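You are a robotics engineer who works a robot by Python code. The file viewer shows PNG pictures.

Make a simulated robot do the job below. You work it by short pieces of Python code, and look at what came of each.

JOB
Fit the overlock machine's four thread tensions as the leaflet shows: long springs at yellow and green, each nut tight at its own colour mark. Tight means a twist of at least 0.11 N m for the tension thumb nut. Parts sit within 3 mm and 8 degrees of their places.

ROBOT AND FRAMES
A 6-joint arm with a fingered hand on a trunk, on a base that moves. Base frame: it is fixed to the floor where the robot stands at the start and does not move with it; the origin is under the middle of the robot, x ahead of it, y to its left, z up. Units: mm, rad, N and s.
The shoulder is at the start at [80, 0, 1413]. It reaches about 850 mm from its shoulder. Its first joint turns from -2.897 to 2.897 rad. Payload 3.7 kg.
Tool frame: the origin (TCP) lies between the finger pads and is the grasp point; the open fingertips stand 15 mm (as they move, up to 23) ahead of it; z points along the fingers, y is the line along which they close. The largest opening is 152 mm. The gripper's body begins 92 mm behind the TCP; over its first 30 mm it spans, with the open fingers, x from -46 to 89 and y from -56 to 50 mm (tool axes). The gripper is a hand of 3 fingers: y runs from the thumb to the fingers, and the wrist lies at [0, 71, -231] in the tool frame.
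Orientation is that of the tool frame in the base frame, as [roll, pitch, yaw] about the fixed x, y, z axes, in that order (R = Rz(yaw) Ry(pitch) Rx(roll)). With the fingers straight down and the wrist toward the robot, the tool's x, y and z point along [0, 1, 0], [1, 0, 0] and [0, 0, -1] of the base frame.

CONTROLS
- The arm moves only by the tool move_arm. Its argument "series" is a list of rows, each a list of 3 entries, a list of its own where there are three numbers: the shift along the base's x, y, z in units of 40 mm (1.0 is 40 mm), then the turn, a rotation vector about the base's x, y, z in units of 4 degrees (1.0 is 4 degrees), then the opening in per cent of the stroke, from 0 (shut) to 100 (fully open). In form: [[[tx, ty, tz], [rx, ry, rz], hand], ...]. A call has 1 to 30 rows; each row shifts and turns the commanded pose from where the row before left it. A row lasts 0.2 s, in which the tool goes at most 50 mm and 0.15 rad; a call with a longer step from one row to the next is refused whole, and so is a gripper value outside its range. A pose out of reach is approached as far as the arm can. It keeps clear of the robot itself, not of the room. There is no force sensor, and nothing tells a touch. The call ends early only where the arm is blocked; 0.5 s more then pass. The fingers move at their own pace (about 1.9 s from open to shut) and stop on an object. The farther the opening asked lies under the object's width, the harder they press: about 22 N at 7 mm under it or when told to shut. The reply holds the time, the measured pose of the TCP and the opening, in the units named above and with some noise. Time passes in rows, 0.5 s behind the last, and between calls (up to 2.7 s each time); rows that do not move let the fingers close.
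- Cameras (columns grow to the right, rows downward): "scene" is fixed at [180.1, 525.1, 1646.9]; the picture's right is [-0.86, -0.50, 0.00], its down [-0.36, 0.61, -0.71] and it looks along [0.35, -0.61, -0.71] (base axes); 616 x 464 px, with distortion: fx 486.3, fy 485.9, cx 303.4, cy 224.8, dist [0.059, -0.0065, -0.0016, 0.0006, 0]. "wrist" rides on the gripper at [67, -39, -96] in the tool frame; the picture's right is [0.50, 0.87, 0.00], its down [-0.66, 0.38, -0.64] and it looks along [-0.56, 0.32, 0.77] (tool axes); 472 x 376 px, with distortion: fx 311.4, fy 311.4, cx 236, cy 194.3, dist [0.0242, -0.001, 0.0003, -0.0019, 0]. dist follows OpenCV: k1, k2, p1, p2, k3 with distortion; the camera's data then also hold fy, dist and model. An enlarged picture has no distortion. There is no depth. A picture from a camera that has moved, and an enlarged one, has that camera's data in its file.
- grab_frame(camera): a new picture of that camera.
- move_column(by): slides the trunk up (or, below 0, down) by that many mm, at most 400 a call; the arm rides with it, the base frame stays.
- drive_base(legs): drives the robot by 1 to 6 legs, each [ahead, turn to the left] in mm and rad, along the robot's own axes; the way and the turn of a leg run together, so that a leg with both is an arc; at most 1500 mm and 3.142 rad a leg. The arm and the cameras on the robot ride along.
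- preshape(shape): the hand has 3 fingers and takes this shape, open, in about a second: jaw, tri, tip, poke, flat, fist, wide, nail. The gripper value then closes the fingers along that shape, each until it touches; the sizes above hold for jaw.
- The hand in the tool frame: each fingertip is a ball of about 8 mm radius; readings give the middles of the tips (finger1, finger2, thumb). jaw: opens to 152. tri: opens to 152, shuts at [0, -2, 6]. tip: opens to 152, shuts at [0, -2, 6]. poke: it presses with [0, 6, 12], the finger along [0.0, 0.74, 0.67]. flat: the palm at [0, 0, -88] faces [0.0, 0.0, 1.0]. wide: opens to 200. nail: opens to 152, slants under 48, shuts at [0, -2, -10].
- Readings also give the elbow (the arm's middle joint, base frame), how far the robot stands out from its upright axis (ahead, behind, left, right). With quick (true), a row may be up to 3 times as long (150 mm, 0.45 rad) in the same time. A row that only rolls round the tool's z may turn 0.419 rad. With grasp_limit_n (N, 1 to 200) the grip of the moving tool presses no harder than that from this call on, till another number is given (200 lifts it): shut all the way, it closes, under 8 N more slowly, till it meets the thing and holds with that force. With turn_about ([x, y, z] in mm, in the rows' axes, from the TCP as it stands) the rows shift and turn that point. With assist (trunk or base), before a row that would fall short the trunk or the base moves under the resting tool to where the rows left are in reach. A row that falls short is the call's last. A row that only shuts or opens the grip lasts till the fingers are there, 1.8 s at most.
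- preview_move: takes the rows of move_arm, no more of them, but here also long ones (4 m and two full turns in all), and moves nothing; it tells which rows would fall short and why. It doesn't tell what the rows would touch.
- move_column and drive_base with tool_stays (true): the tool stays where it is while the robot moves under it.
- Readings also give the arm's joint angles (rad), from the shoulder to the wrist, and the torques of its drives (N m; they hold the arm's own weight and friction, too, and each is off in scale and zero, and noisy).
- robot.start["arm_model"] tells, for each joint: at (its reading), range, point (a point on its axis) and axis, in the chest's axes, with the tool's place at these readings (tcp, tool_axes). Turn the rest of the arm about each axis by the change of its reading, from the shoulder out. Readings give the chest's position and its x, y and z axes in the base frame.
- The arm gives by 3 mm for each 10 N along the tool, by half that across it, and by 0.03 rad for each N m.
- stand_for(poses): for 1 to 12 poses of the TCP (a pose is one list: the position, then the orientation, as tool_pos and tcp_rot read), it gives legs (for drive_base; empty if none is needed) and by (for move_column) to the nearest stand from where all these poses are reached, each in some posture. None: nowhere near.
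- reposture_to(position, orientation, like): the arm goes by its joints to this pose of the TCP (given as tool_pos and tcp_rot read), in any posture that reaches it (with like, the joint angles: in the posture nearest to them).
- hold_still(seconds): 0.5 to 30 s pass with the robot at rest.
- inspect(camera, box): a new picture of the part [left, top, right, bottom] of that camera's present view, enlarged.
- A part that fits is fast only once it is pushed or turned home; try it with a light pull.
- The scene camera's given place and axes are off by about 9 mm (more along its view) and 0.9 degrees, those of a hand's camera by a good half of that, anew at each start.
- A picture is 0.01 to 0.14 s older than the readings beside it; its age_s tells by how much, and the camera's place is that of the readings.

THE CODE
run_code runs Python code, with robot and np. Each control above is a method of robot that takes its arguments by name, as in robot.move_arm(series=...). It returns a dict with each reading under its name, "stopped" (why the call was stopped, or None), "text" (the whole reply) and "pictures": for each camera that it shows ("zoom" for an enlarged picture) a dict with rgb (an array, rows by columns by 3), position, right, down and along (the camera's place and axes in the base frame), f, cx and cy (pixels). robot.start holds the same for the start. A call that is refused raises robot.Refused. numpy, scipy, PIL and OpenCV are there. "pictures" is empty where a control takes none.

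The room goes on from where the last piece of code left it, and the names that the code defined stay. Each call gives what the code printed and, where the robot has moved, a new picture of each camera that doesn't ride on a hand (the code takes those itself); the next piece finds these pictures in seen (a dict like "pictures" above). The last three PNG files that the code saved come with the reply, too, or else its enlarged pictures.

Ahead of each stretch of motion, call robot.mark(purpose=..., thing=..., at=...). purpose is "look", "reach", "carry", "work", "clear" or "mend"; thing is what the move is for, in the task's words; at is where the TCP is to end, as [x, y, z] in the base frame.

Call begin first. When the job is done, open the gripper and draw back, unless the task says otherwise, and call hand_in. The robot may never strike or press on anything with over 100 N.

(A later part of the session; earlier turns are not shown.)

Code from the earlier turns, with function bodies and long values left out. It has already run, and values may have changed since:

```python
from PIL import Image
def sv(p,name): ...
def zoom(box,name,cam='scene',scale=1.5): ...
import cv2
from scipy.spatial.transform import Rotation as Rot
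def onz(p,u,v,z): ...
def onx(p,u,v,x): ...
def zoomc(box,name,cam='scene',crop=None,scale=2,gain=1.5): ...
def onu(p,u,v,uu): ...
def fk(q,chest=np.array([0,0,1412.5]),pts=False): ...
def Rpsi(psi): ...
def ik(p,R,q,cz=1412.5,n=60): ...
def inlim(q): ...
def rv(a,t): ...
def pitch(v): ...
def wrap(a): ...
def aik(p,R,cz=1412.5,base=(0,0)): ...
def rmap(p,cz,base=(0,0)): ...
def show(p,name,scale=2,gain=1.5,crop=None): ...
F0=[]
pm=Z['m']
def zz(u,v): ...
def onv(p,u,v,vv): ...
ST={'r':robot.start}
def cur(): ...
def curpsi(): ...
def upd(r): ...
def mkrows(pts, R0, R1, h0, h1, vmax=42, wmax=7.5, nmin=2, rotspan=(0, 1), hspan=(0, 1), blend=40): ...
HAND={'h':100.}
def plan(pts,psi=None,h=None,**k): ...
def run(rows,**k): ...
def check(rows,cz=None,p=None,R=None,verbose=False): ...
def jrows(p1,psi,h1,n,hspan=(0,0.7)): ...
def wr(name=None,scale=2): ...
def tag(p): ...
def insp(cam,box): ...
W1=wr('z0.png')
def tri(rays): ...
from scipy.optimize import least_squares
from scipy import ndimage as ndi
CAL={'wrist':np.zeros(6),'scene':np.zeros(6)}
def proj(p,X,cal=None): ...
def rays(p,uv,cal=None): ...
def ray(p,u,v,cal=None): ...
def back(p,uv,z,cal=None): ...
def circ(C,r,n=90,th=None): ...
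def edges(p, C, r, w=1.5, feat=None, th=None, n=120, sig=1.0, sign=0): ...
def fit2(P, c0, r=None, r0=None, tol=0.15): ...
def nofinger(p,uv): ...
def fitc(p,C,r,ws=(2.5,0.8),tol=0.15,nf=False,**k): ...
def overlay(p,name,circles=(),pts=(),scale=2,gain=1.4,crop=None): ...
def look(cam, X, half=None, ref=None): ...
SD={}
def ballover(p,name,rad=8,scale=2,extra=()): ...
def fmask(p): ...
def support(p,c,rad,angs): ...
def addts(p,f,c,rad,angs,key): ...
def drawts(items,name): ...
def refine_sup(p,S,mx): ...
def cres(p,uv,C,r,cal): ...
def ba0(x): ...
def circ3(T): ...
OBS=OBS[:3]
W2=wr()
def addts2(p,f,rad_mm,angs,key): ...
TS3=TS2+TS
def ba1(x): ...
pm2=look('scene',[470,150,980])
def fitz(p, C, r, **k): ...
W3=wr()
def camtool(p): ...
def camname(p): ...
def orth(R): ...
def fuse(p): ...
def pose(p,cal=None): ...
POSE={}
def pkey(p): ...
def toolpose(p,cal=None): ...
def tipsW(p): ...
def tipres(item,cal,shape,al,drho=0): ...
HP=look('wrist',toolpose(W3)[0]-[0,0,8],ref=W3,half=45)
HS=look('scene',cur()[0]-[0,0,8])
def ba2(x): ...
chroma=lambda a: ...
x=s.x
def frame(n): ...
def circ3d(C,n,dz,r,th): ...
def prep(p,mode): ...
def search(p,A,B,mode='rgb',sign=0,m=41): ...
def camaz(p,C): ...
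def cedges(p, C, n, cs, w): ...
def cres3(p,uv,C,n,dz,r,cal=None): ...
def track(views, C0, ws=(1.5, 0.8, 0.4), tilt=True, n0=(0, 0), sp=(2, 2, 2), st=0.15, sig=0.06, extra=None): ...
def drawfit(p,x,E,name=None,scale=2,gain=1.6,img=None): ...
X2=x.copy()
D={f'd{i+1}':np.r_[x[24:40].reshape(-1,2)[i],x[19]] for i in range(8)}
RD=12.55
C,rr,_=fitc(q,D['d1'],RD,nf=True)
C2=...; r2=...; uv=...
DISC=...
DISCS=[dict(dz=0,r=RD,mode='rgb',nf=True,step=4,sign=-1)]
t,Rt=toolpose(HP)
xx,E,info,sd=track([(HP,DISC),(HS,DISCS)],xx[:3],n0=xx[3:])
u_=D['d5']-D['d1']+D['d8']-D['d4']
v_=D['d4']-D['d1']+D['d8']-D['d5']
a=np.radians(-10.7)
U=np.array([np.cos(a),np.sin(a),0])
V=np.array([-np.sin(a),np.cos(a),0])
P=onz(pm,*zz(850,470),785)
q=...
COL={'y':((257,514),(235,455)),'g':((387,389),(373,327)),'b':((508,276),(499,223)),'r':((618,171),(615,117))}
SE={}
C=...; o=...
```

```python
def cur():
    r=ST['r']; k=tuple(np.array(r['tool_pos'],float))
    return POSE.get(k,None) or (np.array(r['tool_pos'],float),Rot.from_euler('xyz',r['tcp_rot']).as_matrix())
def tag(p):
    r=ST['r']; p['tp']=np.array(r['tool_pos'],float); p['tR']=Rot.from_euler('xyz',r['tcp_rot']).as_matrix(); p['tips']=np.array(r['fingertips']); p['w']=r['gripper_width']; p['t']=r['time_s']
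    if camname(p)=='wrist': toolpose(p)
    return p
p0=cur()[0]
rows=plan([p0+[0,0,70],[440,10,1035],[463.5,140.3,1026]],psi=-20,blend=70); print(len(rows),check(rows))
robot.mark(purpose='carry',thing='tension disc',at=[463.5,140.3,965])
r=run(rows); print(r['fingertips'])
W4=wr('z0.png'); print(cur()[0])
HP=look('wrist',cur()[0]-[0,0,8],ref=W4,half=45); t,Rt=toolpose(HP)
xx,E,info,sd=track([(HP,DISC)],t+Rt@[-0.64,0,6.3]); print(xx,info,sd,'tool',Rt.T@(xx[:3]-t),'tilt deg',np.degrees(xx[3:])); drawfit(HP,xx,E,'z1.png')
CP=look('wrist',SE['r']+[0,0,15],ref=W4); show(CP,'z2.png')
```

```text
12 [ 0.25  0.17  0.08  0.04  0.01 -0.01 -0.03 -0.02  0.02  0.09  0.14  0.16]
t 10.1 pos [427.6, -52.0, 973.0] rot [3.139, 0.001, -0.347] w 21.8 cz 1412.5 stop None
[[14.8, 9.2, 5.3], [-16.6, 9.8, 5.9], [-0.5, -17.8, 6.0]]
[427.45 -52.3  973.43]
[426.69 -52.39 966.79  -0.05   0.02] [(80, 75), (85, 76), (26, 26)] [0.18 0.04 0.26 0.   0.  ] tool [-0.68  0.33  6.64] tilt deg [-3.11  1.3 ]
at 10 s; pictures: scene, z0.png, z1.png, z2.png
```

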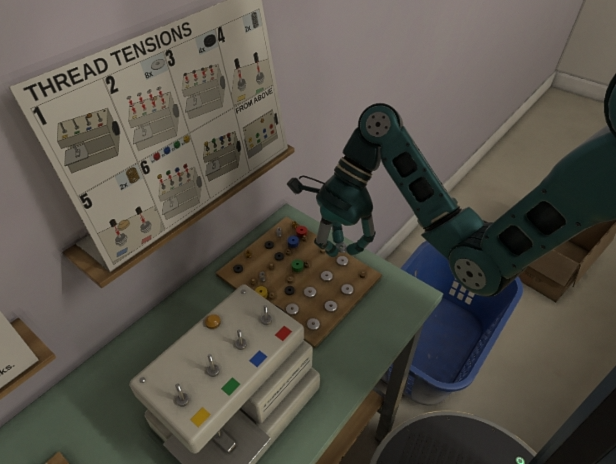

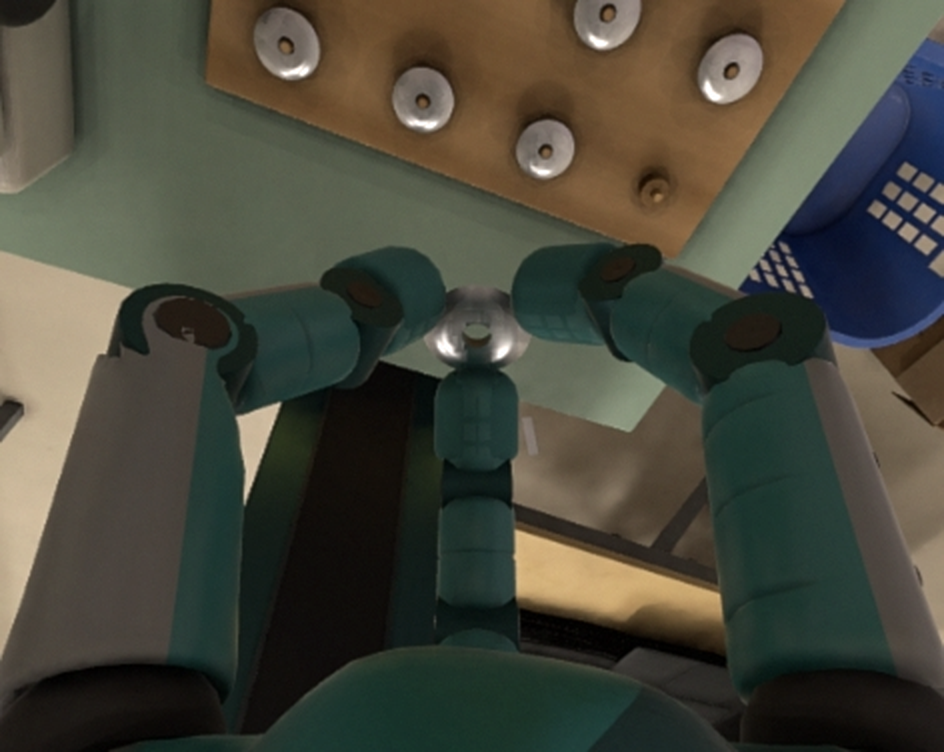

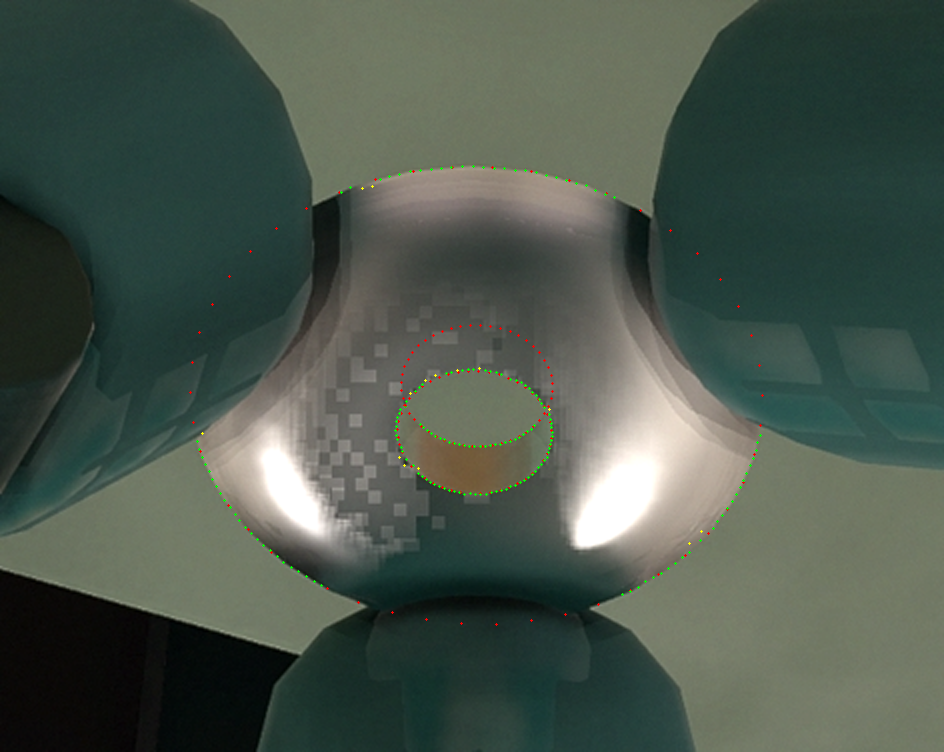

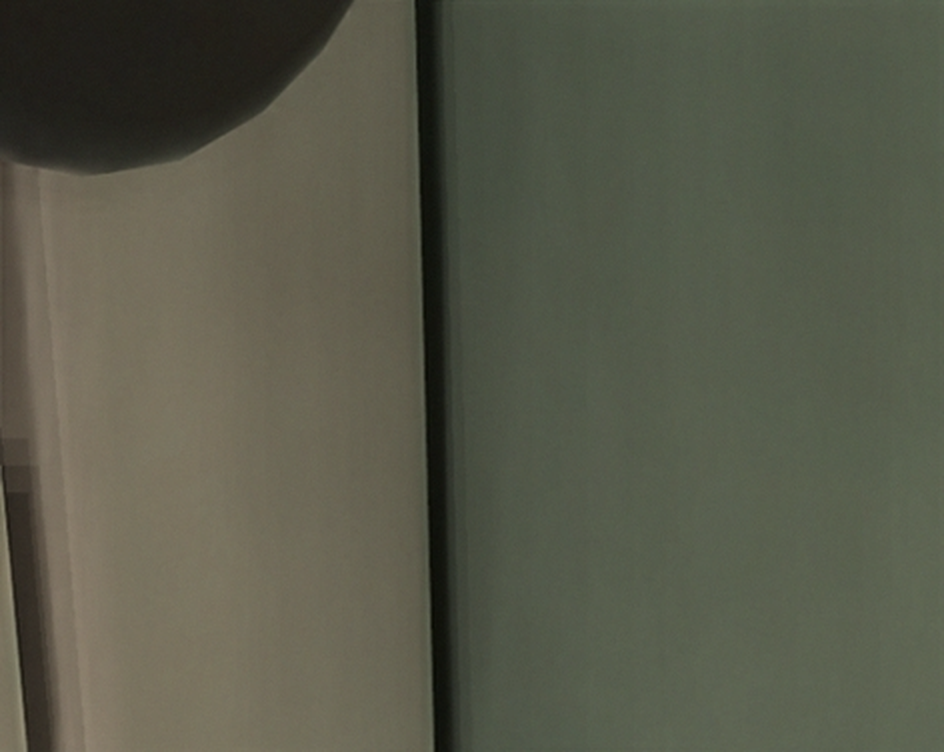

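```python
print(ST['r']['text'])
for k in ['d2','d3','d4','d5']:
    q=look('wrist',D[k],ref=W4); C,rr,uv=fitc(q,D[k],12.6,nf=True); OBS.append((k,q,uv)); print(k,C-D[k],rr,len(uv))
keys=[pkey(q) for q in [F0[0],W1,W2,W3,W4]]
def ba3(x):
    cal={'wrist':x[0:6],'scene':x[6:12]}; shape=x[12:16]; als=x[16:19]; zd,rd=x[19:21]; dr=x[21:24]; XY=x[24:40].reshape(-1,2); dP=x[40:].reshape(-1,6); R=[]
    for k,d in zip(keys,dP): cal[k]=d; R.append(d/[.5,.5,.5,1.5,1.5,1.5])
    R+=[x[0:3]/[4,4,12],x[3:6]/7,x[6:9]/[7,7,20],x[9:12]/12,[(shape[1])/1.0,(shape[0])/2,(shape[3]-7)/2,(als[0]-0.0)/0.3,(als[1]-0.7)/0.3,(als[2]-0.8)/0.3],dr/0.3]
    for al in als: R.append([(shape[0]*np.cos(al)-shape[1]*np.sin(al)+(shape[2]-shape[3])*abs(np.sin(al))+shape[3]-8.5)/1.0])
    for it in TS3: R.append(tipres(it,cal,shape,als[it[3]],dr[it[3]])/0.6)
    for j,(k,p,uv) in enumerate(OBS+list(SD.values())):
        i=int(k[1])-1; R.append(cres(p,uv[::4],np.r_[XY[i],zd],rd,cal)/(0.15 if camname(p)=='wrist' else 0.3))
    return np.concatenate(R)
s=least_squares(ba3,np.r_[X2[:21],0,0,0,X2[24:40],np.zeros(30)],loss='soft_l1'); x=s.x
sd=np.sqrt(np.diag(np.linalg.inv(s.jac.T@s.jac)))
print(x[:6],sd[:6]); print(x[6:12],sd[6:12]); print(x[12:24],sd[12:24]); print(x[24:40].reshape(-1,2),sd[24:26]); print(x[40:].reshape(-1,6),s.cost)
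p0=cur()[0]
for by in (0,25,40):
  for psi in (-20,-30):
    rows=mkrows([p0+[0,0,by],[445,40,1035],[463.5,140.3,1026]],cur()[1],Rpsi(psi),0,0,blend=70); print(by,psi,check(rows,cz=1412.5+by,p=p0+[0,0,by],R=cur()[1]))
```

```text
time_s: 10.1
tool_pos: [427.6, -52.0, 973.0]
tcp_rot: [3.139, 0.001, -0.347]
gripper_width: 21.8
shape: jaw
fingertips: [[14.8, 9.2, 5.3], [-16.6, 9.8, 5.9], [-0.5, -17.8, 6.0]]
joint angles: [0.346, 0.215, 0.0, 1.95, 0.789, -2.014, 1.979]
joint torques: [0.97, 10.28, 1.62, 4.83, 0.63, 0.24, -0.01]
elbow: [180.8, -32.4, 1087.8]
out of reach, approached as far as the arm can: row 6 (row 6: joint 5 at its end (1 is at the shoulder); short by 11.0 mm and 0.0 rad)
joints allow a turn about the tool's z of: [1.222, 0.0]
trunk travel left (down, up): [-773.0, 67.0]
robot x, y, heading: [1.9, 0.4, -0.001]
stands out: [535.0, 268.0, 304.0, 304.0]
chest position: [-0.0, -1.3, 1412.5]
chest axes: [[1.0, 0.0, -0.0001], [0.0, 1.0, -0.0002], [0.0001, 0.0002, 1.0]]
d2 [-1.23  0.97  0.  ] 12.791707932224076 116
d3 [-1.03  2.06  0.  ] 12.786130391705234 120
d4 [-0.92  3.06  0.  ] 12.806671080604504 115
d5 [-0.44  0.18  0.  ] 12.76317028411402 119
[ -1.27   8.21 -17.59   6.04   1.25  -3.81] [0.27 0.49 0.9  1.89 1.68 1.38]
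[ 0.23 -4.27  9.82 -1.45  7.08  6.64] [2.53 2.56 5.86 2.25 2.32 1.85]
[ -2.44  -1.17  10.57   9.3    0.14   0.58   0.86 803.33  12.88   0.02   0.03   0.04] [0.76 0.65 0.17 0.76 0.22 0.17 0.16 0.7  0.07 0.28 0.22 0.24]
[[ 408.45 -142.52]
 [ 419.07  -85.97]
 [ 429.72  -29.37]
 [ 440.36   27.23]
 [ 464.03 -153.03]
 [ 474.66  -96.36]
 [ 485.22  -39.76]
 [ 495.91   16.8 ]] [0.39 0.41]
[[-0.   -0.    0.   -0.   -0.   -0.  ]
 [ 1.15 -0.82  0.2  -0.15  0.07  1.43]
 [-0.05 -0.21  0.16  0.52 -0.17  0.43]
 [-0.68  0.51  0.08  0.35  0.05 -0.52]
 [-0.01  0.34 -0.79 -0.53 -0.62 -1.12]] 30.774947181428363
0 -20 [-0.01 -0.01 -0.01 -0.    0.04  0.1   0.14  0.16]
0 -30 [-0.    0.    0.01  0.04  0.08  0.15  0.2   0.22]
25 -20 [-0.    0.01  0.04  0.09  0.16  0.21  0.23]
25 -30 [0.   0.03 0.07 0.14 0.22 0.27 0.3 ]
40 -20 [0.   0.03 0.07 0.13 0.2  0.25 0.28]
40 -30 [0.01 0.05 0.11 0.18 0.26 0.32 0.35]
at 10 s; pictures: 098_zoom.png, 099_zoom.png, 100_zoom.png
```

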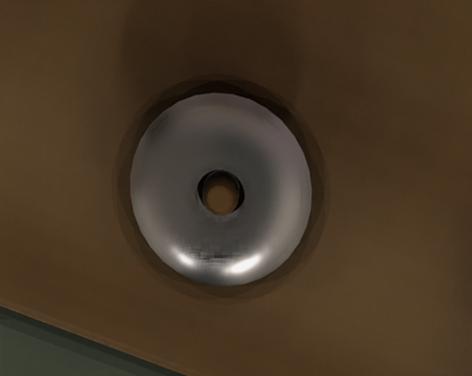

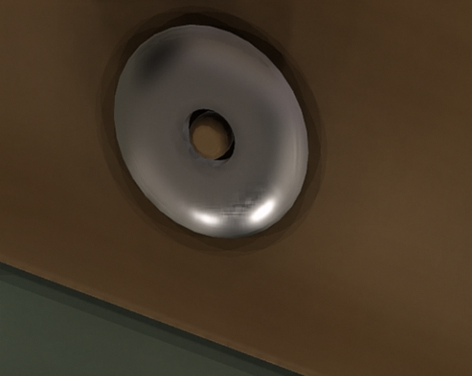

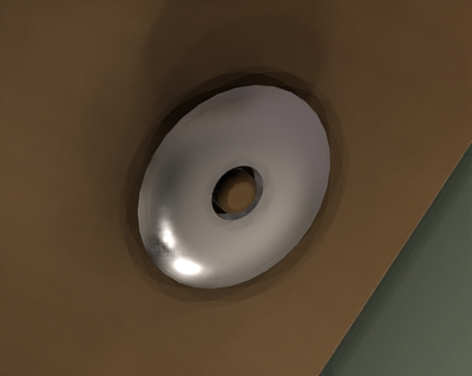

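```python
CAL['wrist']=x[:6].copy(); CAL['scene']=x[6:12].copy(); X3=x.copy()
D={f'd{i+1}':np.r_[x[24:40].reshape(-1,2)[i],x[19]] for i in range(8)}
RD=12.9
DISC=[dict(dz=0,r=RD,arcs=[(-28,28),(95,150),(210,265)],mode='both',nf=True,step=2),
      dict(dz=1.8,r=3.45,wmax=0.7,step=4),dict(dz=-1.67,r=3.45,arcs=[(130,231)],wmax=0.6,step=4)]
DISCS=[dict(dz=0,r=RD,mode='rgb',nf=True,step=4)]
P=onz(pm,*zz(850,470),785); Q=onv(pm,*zz(781,205),P@V); print(Q)
for k,(c,tq) in COL.items():
    C=onz(pm,*zz(*c),Q[2]+8); o,d=ray(pm,*zz(*tq)); tt=(C[:2]-o[:2])@d[:2]/(d[:2]@d[:2]); print(k,C,o+d*tt); SE[k]=C
def safe(rows,m=0.015,skip=0):
    c=check(rows)
    if c[skip:].min()<m: raise Exception('path near a limit: %s'%c)
    return rows
robot.mark(purpose='carry',thing='tension disc',at=[*SE['r'][:2],965])
upd(robot.move_column(by=30))
r=run(safe(plan([[445,40,1035],[*SE['r'][:2],1028]],psi=-25,blend=70),skip=2)); print(r['fingertips'])
W5=wr('z0.png'); print(cur()[0])
HP=look('wrist',cur()[0]-[0,0,8],ref=W5,half=45); t,Rt=toolpose(HP)
xx,E,info,sd=track([(HP,DISC)],t+Rt@[-0.64,0,6.5]); print(xx,info,sd,'tool',Rt.T@(xx[:3]-t),'tilt deg',np.degrees(xx[3:])); drawfit(HP,xx,E,'z1.png')
CP=look('wrist',SE['r']+[0,0,15],ref=W5); show(CP,'z2.png')
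```

```text
[406.98 125.45 949.82]
y [497.44 322.24 957.82] [497.33 322.07 999.55]
g [487.31 263.86 957.82] [486.81 263.28 999.59]
b [476.22 205.73 957.82] [476.21 205.72 993.08]
r [465.84 147.55 957.82] [465.22 147.08 992.82]
t 11.1 pos [429.2, -50.9, 1002.6] rot [3.141, 0.0, -0.348] w 22.1 cz 1440.4 stop None
t 13.0 pos [465.1, 148.0, 1029.7] rot [-3.137, -0.003, -0.433] w 20.3 cz 1440.4 stop None
[[14.8, 8.1, 6.7], [-16.6, 9.8, 5.9], [-0.5, -17.8, 6.0]]
[ 465.25  147.29 1030.04]
[ 464.02  147.39 1022.08   -0.07    0.05] [(78, 75), (90, 86), (26, 26)] [0.18 0.03 0.27 0.   0.  ] tool [-1.17  0.46  7.96] tilt deg [-4.28  3.07]
at 13 s; pictures: scene, z0.png, z1.png, z2.png
```

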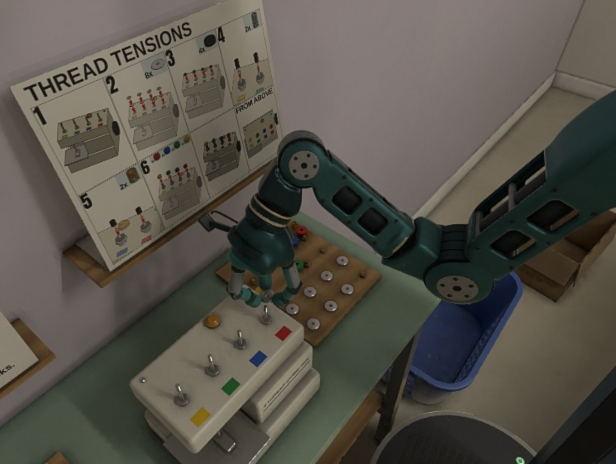

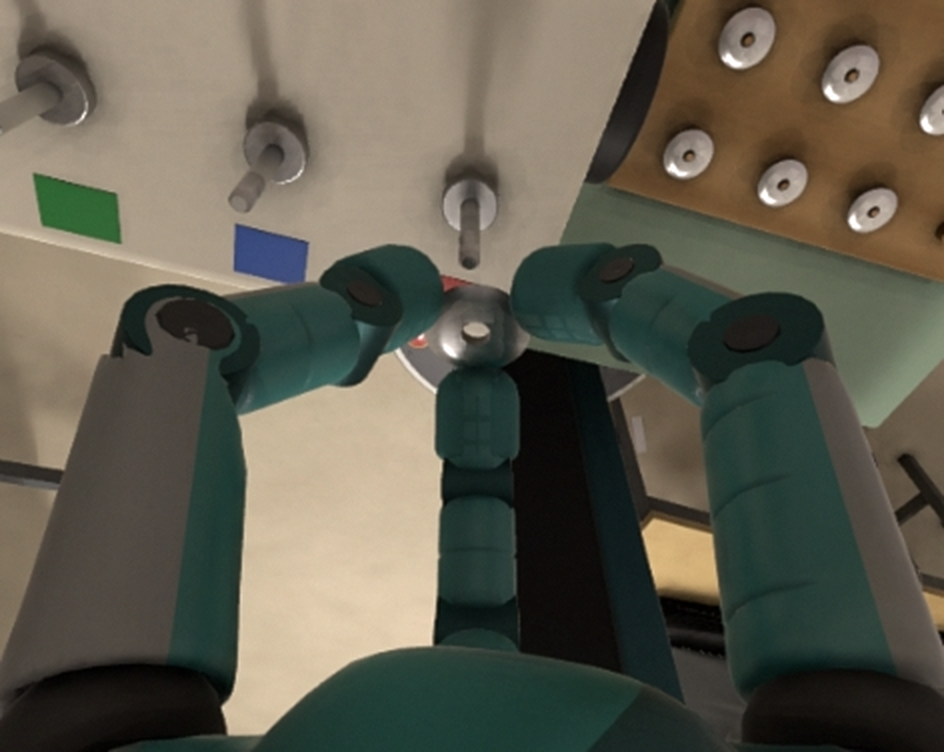

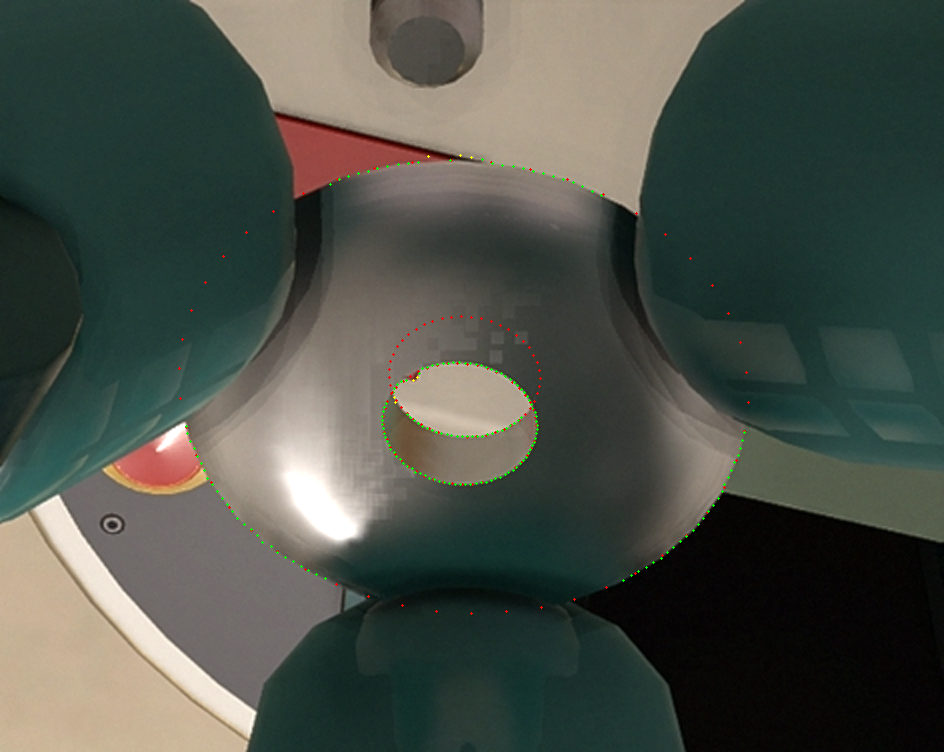

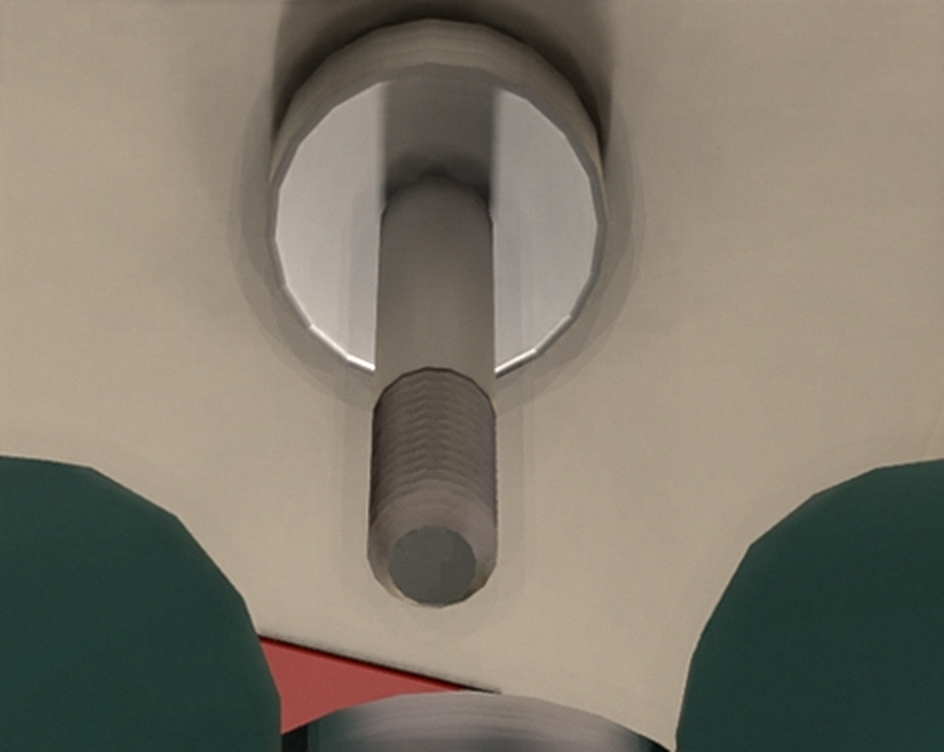

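```python
for k in ['d2','d3','d4','d7','d8']:
    q=look('wrist',D[k],ref=W5); C,rr,uv=fitc(q,D[k],12.9,nf=True,ws=(3,1)); OBS.append((k,q,uv)); print(k,C-D[k],rr,len(uv))
SP={k:look('scene',SE[k]+[0,0,18]) for k in 'ygbr'}
SP['r']=pm2
WP={'r':CP,'b':look('wrist',SE['b']+[0,0,18],ref=W5),'g':look('wrist',SE['g']+[0,0,0],ref=W5)}
def montage(ims,name,cols=3):
    h=max(i.shape[0] for i in ims); w=max(i.shape[1] for i in ims); ims=[np.pad(i,((0,h-i.shape[0]),(0,w-i.shape[1]),(0,0))) for i in ims]
    while len(ims)%cols: ims.append(ims[0]*0)
    Image.fromarray(np.vstack([np.hstack(ims[i:i+cols]) for i in range(0,len(ims),cols)])).save(name)
def cropat(a,c,hw,hh):
    x,y=int(c[0]),int(c[1]); a=np.pad(a,((hh,hh),(hw,hw),(0,0))); x=int(np.clip(x,0,a.shape[1]-2*hw)); y=int(np.clip(y,0,a.shape[0]-2*hh)); return a[y:y+2*hh,x:x+2*hw]
LEN={'y':41.7,'g':41.7,'b':35.2,'r':35.2}
ims=[]
for k in 'ygbr':
    p=SP[k]; a=overlay(p,None,[(SE[k],9),(SE[k]+[0,0,LEN[k]],2)],scale=4); ims.append(cropat(a,proj(p,SE[k]+[0,0,15])[0]*4,180,330))
montage(ims,'z0.png',4)
montage([overlay(WP[k],None,[(SE[k],9),(SE[k]+[0,0,LEN[k]],2)],scale=1.5) for k in 'rb'],'z1.png',2)
print(tri([ray(CP,432/2,563/2),ray(pm2,684/2,386/2)]))
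```

```text
d2 [0.87 1.92 0.  ] 12.943611527948823 116
d3 [0.8  2.21 0.  ] 12.937074292427727 109
d4 [0.77 2.54 0.  ] 12.937393858290573 120
d7 [1.23 2.09 0.  ] 12.949324807406109 110
d8 [1.14 2.41 0.  ] 12.969181529639103 115
(array([465.89, 148.43, 994.09]), [np.float64(1.185886284748803), np.float64(1.1858862847487452)])
at 13 s; pictures: z0.png, z1.png
```

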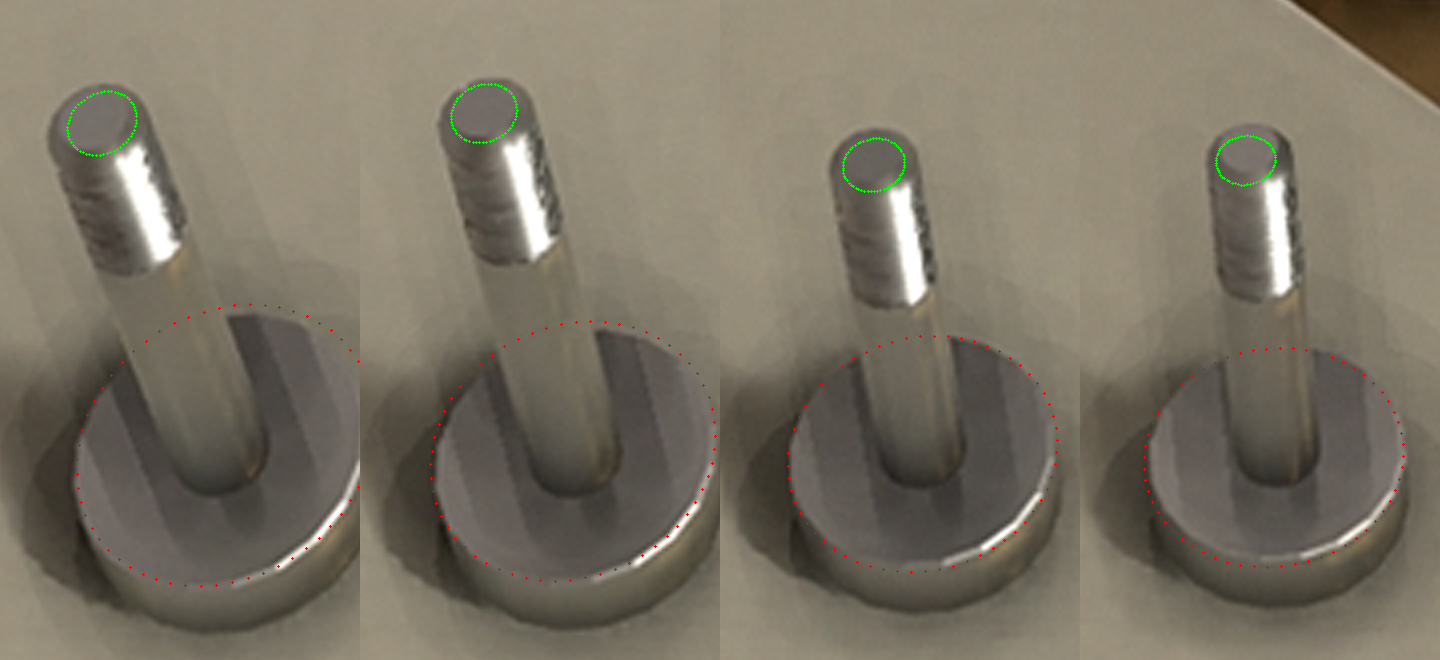

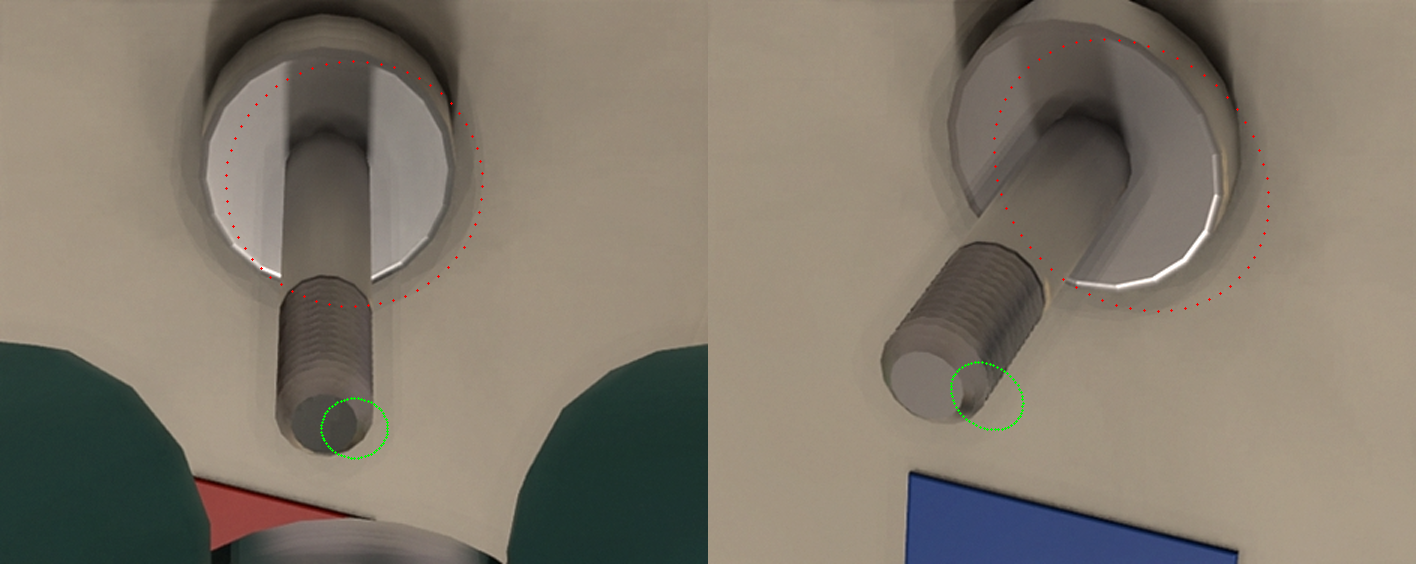

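```python
G=dict(rt=1.95,rs=3.0,rc=8.9,hc=7.5,lt=14.0,Ls=35.2,Ll=41.7)
def studc(k,G=G,which='tbcf'):
    L=G['Ll'] if k in 'yg' else G['Ls']
    d={'t':dict(id='t',dz=L,r=G['rt'],wmax=0.45,step=8,gmin=1.5),
       'b':dict(id='b',dz=L-G['lt'],r=G['rs'],arcs=[(-65,66)],wmax=0.6,step=6),
       'c':dict(id='c',dz=0,r=G['rc'],arcs=[(95,150),(210,265)],wmax=0.8,step=3,nf=True),
       'f':dict(id='f',dz=-G['hc'],r=G['rc'],arcs=[(-70,71)],wmax=0.9,step=4,sign=-1,nf=True)}
    return [d[c] for c in which]
def dark_tip(p,uv,k):
    return onz(p,uv[0],uv[1],SE[k][2]+LEN[k])-[0,0,LEN[k]]
SV=[]
init={('w','r'):dark_tip(CP,(432/2,563/2),'r'),('w','b'):dark_tip(WP['b'],((930-708)/1.5,386/1.5),'b')}
ims=[]
for cam,k,p in [('w','r',CP),('w','b',WP['b'])]+[('s',k,SP[k]) for k in 'ygbr']:
    C0=init.get((cam,k),SE[k]-[0.3,0.2,0])
    xx,E,info,sd=track([(p,studc(k))],C0,ws=(0.8,0.6,0.4),tilt=False,sp=(1,1,1),sig=0.15); print(cam,k,xx[:3],info)
    SV.append((k,p,E)); sc=1.5 if cam=='w' else 4; a=drawfit(p,xx,E,scale=sc)
    ims.append(a if cam=='w' else cropat(a,proj(p,SE[k]+[0,0,15])[0]*4,180,330))
montage(ims[:2],'z0.png',2); montage(ims[2:],'z1.png',4)
```

```text
w r [466.44 149.5  958.63] [(42, 34), (22, 22), (18, 1), (36, 35)]
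w b [476.82 208.84 958.39] [(41, 29), (22, 22), (14, 5), (22, 13)]
s y [497.71 321.9  958.08] [(26, 19), (12, 7), (20, 13), (9, 2)]
s g [487.44 263.51 958.05] [(31, 29), (21, 16), (21, 5), (3, 1)]
s b [476.29 205.67 957.91] [(9, 8), (7, 0), (33, 30), (0, 0)]
s r [465.69 147.24 957.96] [(21, 15), (6, 0), (37, 34), (0, 0)]
at 13 s; pictures: z0.png, z1.png
```

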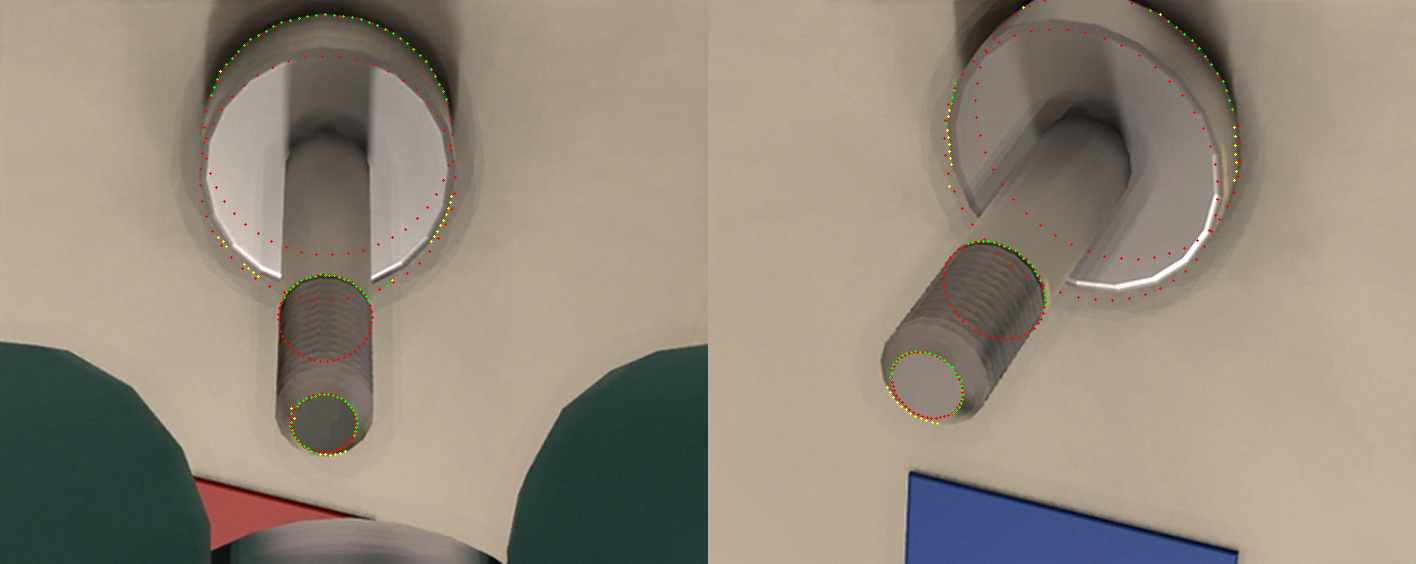

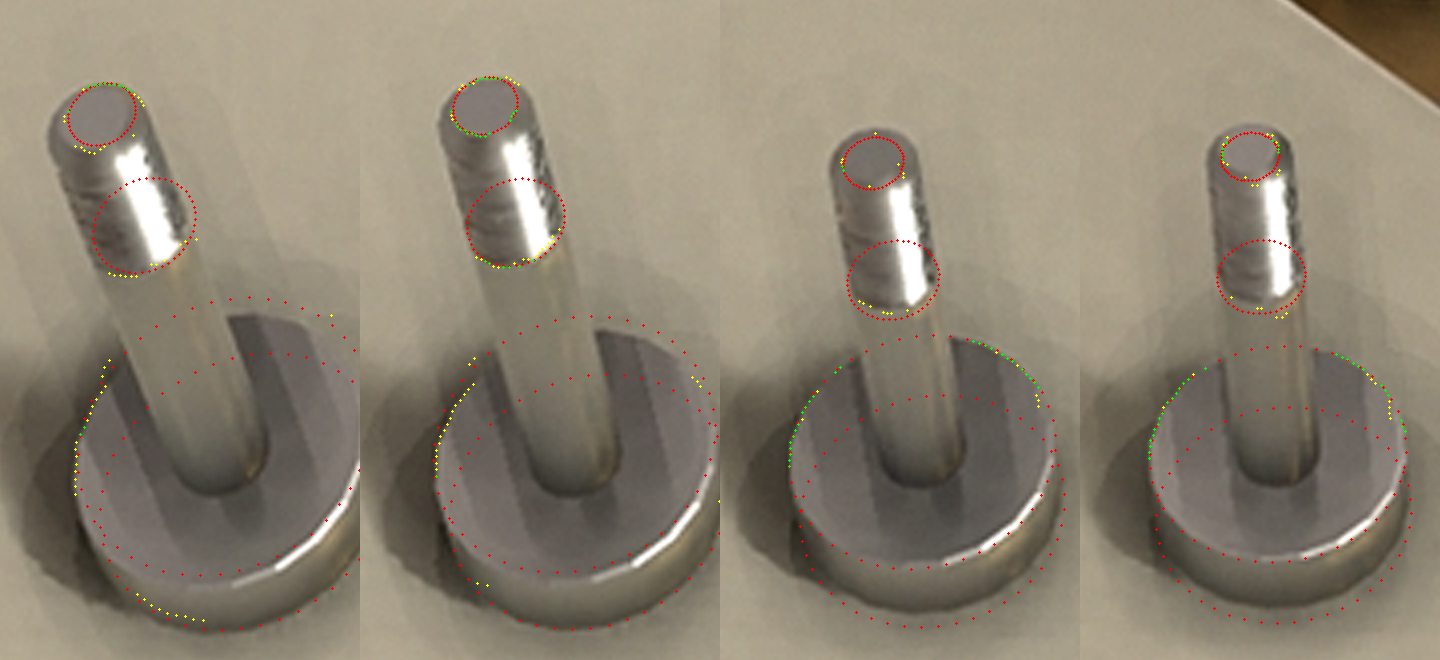

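```python
G=dict(rt=1.95,rs=2.97,rc=8.9,ri=8.45,hc=6.0,lt=13.0,Ls=36.0,Ll=43.0)
def studc(k,G=None,which='tbcf',cam='wrist'):
    G=G or globals()['G']; L=G['Ll'] if k in 'yg' else G['Ls']; w=cam=='wrist'
    d={'t':dict(id='t',dz=L,r=G['rt'],wmax=0.45 if w else 0.7,step=8,gmin=1.5,arcs=[(-120,121)]),
       'b':dict(id='b',dz=L-G['lt'],r=G['rs'],arcs=[(-65,66)],wmax=0.6 if w else 0.9,step=6,sign=1),
       'c':dict(id='c',dz=0,r=G['ri'],arcs=[(25,100),(260,335)],wmax=0.35,step=4,nf=True) if w else dict(id='cs',dz=-0.25,r=G['rc']-0.2,arcs=[(105,150),(210,255)],wmax=1.,step=4,sign=1),
       'f':dict(id='f',dz=-G['hc'],r=G['rc'],arcs=[(-70,71)],wmax=0.9 if w else 1.2,step=4,sign=-1 if w else 0,nf=True)}
    return [d[c] for c in which]
GK=['rt','rc','ri','hc','lt','Ls','Ll']
SVP=[('r',CP),('b',WP['b']),('g',WP['g'])]+[(k,SP[k]) for k in 'ygbr']
POS={('r','wrist'):np.array([466.44,149.5,958.6])-[0,0,0.8],('b','wrist'):np.array([476.82,208.84,957.6]),('g','wrist'):np.array([487.4,268,957.6])}
for k in 'ygbr': POS[(k,'scene')]=np.r_[SE[k][:2]-[0.2,0.2],956.8]
keys=[pkey(q) for q in [F0[0],W1,W2,W3,W4,W5]]
def ba4(x,SV,nk):
    R=[ba3(x[:40+6*nk])]; y=x[40+6*nk:]; cal={'wrist':x[0:6],'scene':x[6:12]}
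    for k,d in zip(keys,x[40:40+6*nk].reshape(-1,6)): cal[k]=d
    g=dict(G); g.update(zip(GK,y[9:])); XY=y[:8].reshape(4,2); zc=y[8]
    for k,p,E in SV:
        css={c['id']:c for c in studc(k,g,cam=camname(p))}; C=np.r_[XY['ygbr'.index(k)],zc]
        for _,cs,uv in E:
            c=css[cs['id']]; R.append(cres3(p,uv,C,[0,0,1.],c['dz'],c['r'],cal)/(0.15 if camname(p)=='wrist' else 0.35))
    d=np.diff(XY,axis=0); R.append((d[0]-d[1])/0.1); R.append((d[1]-d[2])/0.1)
    return np.concatenate(R)
xb=np.r_[X3,np.zeros(6),np.array([SE[k][:2] for k in 'ygbr']).ravel(),957,[G[k] for k in GK]]
for it in range(3):
    SV=[]; ims=[]
    for k,p in SVP:
        cam=camname(p)
        xx,E,info,sd=track([(p,studc(k,cam=cam,which='cf' if (k,cam)==('g','wrist') else 'tbcf'))],POS[(k,cam)],ws=(1.0,0.7,0.5),tilt=False,sp=(1,1,1),sig=0.15)
        POS[(k,cam)]=xx[:3]; SV.append((k,p,E)); sc=1.5 if cam=='wrist' else 4; a=drawfit(p,xx,E,scale=sc)
        ims.append(a if cam=='wrist' else cropat(a,proj(p,SE[k]+[0,0,15])[0]*4,200,330))
        if it==2: print(k,cam,xx[:3],info)
    s=least_squares(ba4,xb,args=(SV,6),loss='cauchy'); xb=s.x; G.update(zip(GK,xb[-7:])); print(xb[-16:],s.cost)
montage(ims[:3],'z0.png',2); montage(ims[3:],'z1.png',4)
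x=xb; sd=np.sqrt(np.diag(np.linalg.inv(s.jac.T@s.jac)))
print(x[:6],sd[:6]); print(x[6:12],sd[6:12]); print(x[19:21],sd[19:21]); print(x[40:76].reshape(-1,6)); print(sd[-16:])
```

```text
[498.03 323.18 487.47 264.42 476.92 205.7  466.38 147.01 956.87   2.     8.87   8.36   5.92  13.98  36.36  43.47] 132.90194723345405
[498.85 326.71 488.21 267.53 477.57 208.39 466.95 149.27 957.51   2.08   8.93   8.43   6.    14.31  36.74  43.88] 118.56298009084907
r wrist [466.81 149.55 958.19] [(26, 20), (22, 22), (38, 38), (36, 36)]
b wrist [477.23 208.58 958.  ] [(29, 22), (22, 22), (29, 15), (22, 14)]
g wrist [487.72 267.85 957.86] [(19, 19), (33, 21)]
y scene [497.79 322.51 956.95] [(22, 18), (15, 12), (14, 6), (36, 32)]
g scene [487.35 263.77 956.76] [(23, 18), (16, 13), (15, 8), (35, 32)]
b scene [476.66 205.25 957.11] [(21, 14), (15, 13), (16, 12), (34, 31)]
r scene [466.1  146.8  957.22] [(27, 19), (15, 12), (12, 7), (33, 32)]
[498.84 326.67 488.21 267.5  477.59 208.36 466.97 149.25 957.55   2.22   8.96   8.43   5.94  14.61  37.04  44.24] 128.35481781111528
[ -1.34   8.03 -18.68   5.2    1.52  -3.3 ] [0.25 0.54 0.66 1.57 1.55 1.33]
[-0.64 -4.47  0.81 -1.11  6.41  7.21] [1.3  1.26 2.75 1.   1.35 1.36]
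[802.77  12.99] [0.82 0.04]
[[ 0.   -0.    0.    0.   -0.    0.  ]
 [ 1.63 -0.67  0.21  0.1  -0.09  1.56]
 [ 0.3   0.08 -0.03  0.85 -0.28  0.52]
 [-0.31  0.81 -0.14  0.36  0.05 -0.48]
 [ 0.07  1.47  0.21 -0.26 -3.72 -0.54]
 [-0.28 -0.27 -0.93 -1.03  0.5  -0.69]]
[0.77 1.11 0.69 0.96 0.61 0.82 0.54 0.69 0.88 0.04 0.06 0.03 0.19 0.12 0.18 0.25]
at 13 s; pictures: z0.png, z1.png
```

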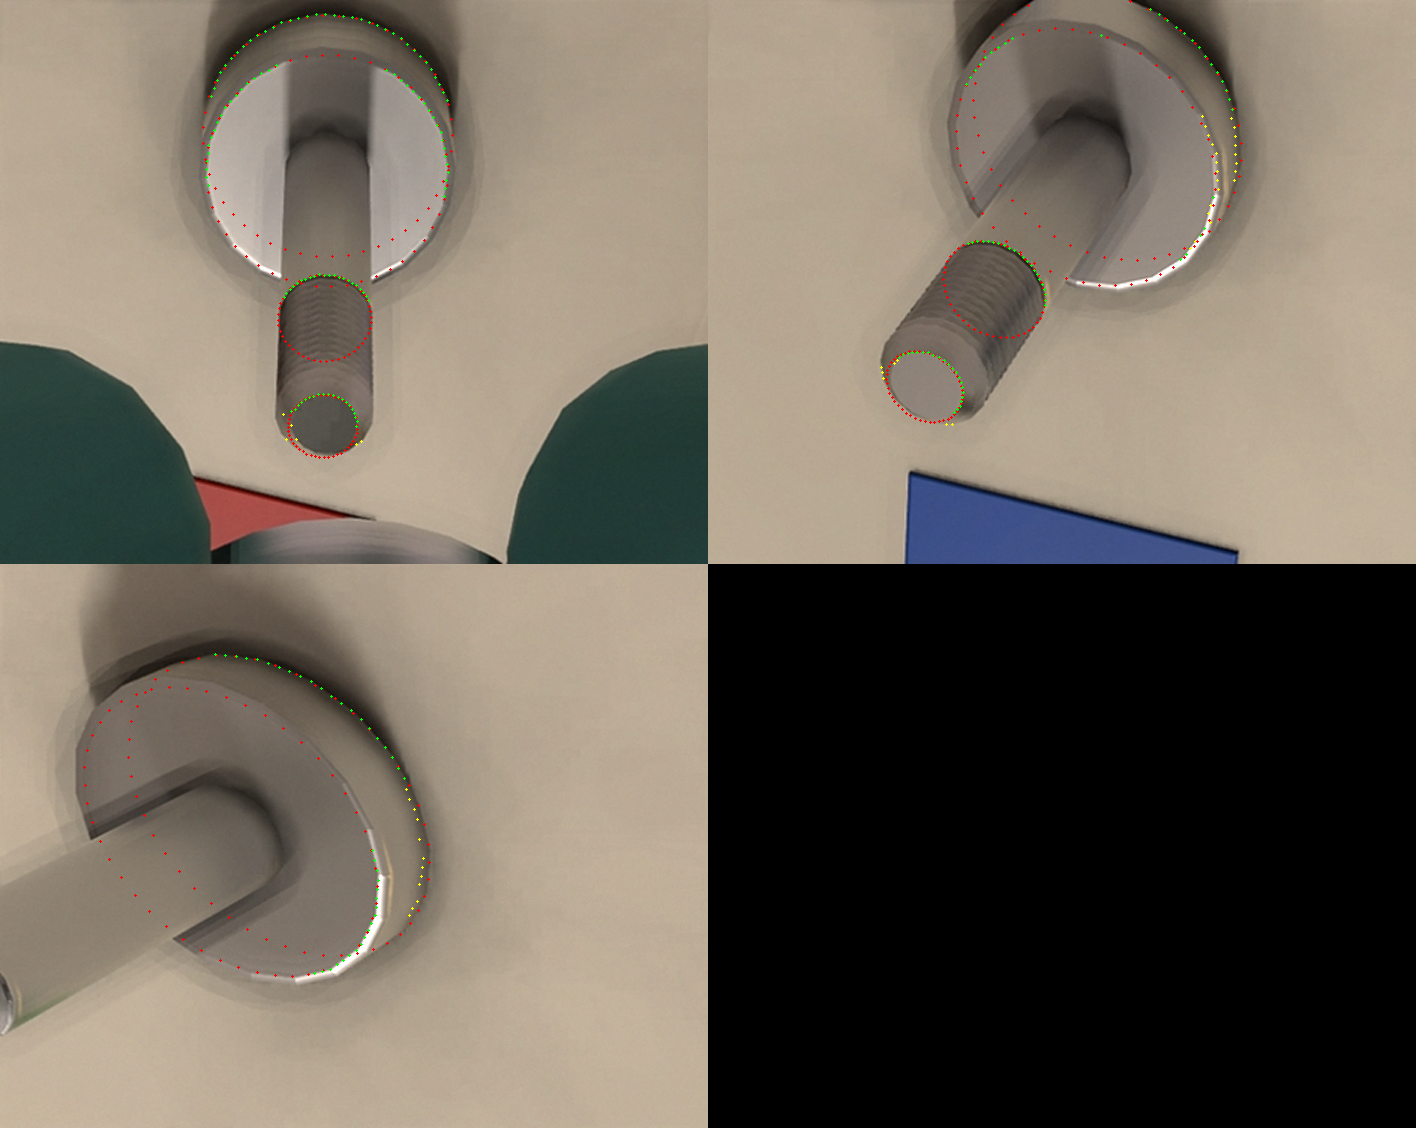

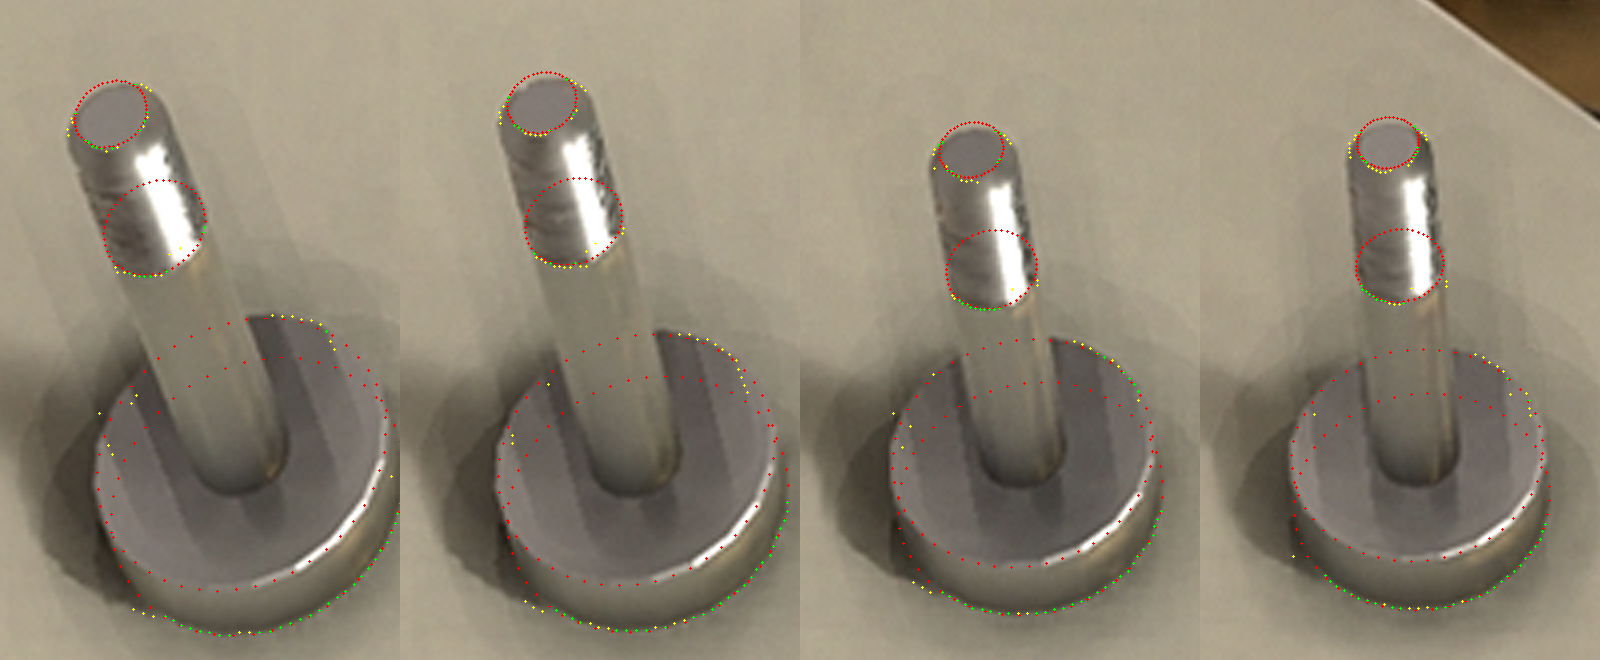

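```python
CAL['wrist']=xb[:6].copy(); CAL['scene']=xb[6:12].copy()
D={f'd{i+1}':np.r_[xb[24:40].reshape(-1,2)[i],xb[19]] for i in range(8)}
STUD={k:np.r_[xb[-16:-8].reshape(4,2)[i],xb[-8]] for i,k in enumerate('ygbr')}
G.update(rt=2.0,rc=8.95,ri=8.43,hc=6.0,lt=14.0,Ls=36.45,Ll=43.55)
LEN={'y':G['Ll'],'g':G['Ll'],'b':G['Ls'],'r':G['Ls']}
RD=12.99
DISC=[dict(dz=0,r=RD,arcs=[(-28,28),(95,150),(210,265)],mode='both',nf=True,step=2),
      dict(dz=1.81,r=3.475,wmax=0.7,step=4),dict(dz=-1.68,r=3.475,arcs=[(130,231)],wmax=0.6,step=4)]
def wstud(k,which):
    css=studc(k,which=which)
    for c in css:
        if c['id']=='t': c['arcs']=[(-85,86)]
    return css
t,Rt=toolpose(HP)
xh,E,info,sd=track([(HP,DISC)],t+Rt@[-1,0.4,8]); print(xh,info,sd,'tool',Rt.T@(xh[:3]-t),'tilt deg',np.degrees(xh[3:]))
xs,E,info,sd=track([(CP,wstud('r','tbcf'))],STUD['r'],ws=(1.2,0.7,0.4),tilt=False,sig=0.1); print(xs,info,sd,STUD['r']); drawfit(CP,xs,E,'z0.png')
hb=xh[:3]+np.array([xh[3],xh[4],1])*-1.7
dl=xs[:3]+[0,0,LEN['r']+2.5]-hb; print(dl)
def step(d,h=None,vmax=12,nmin=2,**k):
    p,R=cur(); h=HAND['h'] if h is None else h
    return mkrows([p,p+np.array(d)],R,R,h,h,vmax=vmax,nmin=nmin)
robot.mark(purpose='carry',thing='tension disc',at=[*STUD['r'][:2],968])
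r=run(step(dl))
W6=wr()
HP=look('wrist',cur()[0]-[0,0,8],ref=W6,half=45); t,Rt=toolpose(HP)
xh,E,info,sd=track([(HP,DISC)],t+Rt@[-1,0.4,8]); print(xh,info,sd,'tool',Rt.T@(xh[:3]-t),'tilt deg',np.degrees(xh[3:])); a1=drawfit(HP,xh,E,scale=1.5)
CP2=look('wrist',STUD['r']+[0,0,12],ref=W6)
xs,E,info,sd=track([(CP2,wstud('r','cf'))],STUD['r'],ws=(1.5,0.8,0.4),tilt=False,sig=0.1); print(xs,info,sd); a2=drawfit(CP2,xs,E,scale=1.5)
montage([a1,a2],'z0.png',2)
hb=xh[:3]+np.array([xh[3],xh[4],1])*-1.7; print('to tip',xs[:3]+[0,0,LEN['r']]-hb)
show(look('scene',STUD['r']+[0,0,30]),'z1.png')
```

```text
[ 464.14  147.42 1021.98   -0.07    0.05] [(78, 76), (90, 86), (26, 26)] [0.18 0.03 0.26 0.   0.  ] tool [-1.07  0.38  8.06] tilt deg [-4.23  3.11]
[467.28 149.58 958.5   -0.    -0.  ] [(21, 21), (22, 22), (38, 38), (36, 36)] [0.17 0.03 0.4  0.   0.  ] [466.97 149.25 957.55]
[  3.01   2.26 -22.83]
t 13.8 pos [467.9, 150.2, 1006.0] rot [-3.138, -0.002, -0.441] w 20.9 cz 1440.4 stop None
[466.51 149.97 998.07  -0.09   0.04] [(77, 75), (87, 69), (26, 26)] [0.19 0.03 0.27 0.   0.  ] tool [-0.99  0.36  7.94] tilt deg [-4.92  2.1 ]
[466.14 149.54 956.49  -0.     0.  ] [(38, 38), (36, 36)] [0.4  0.05 0.93 0.   0.  ]
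to tip [-0.52 -0.36 -3.43]
at 14 s; pictures: scene, z0.png, z1.png
```

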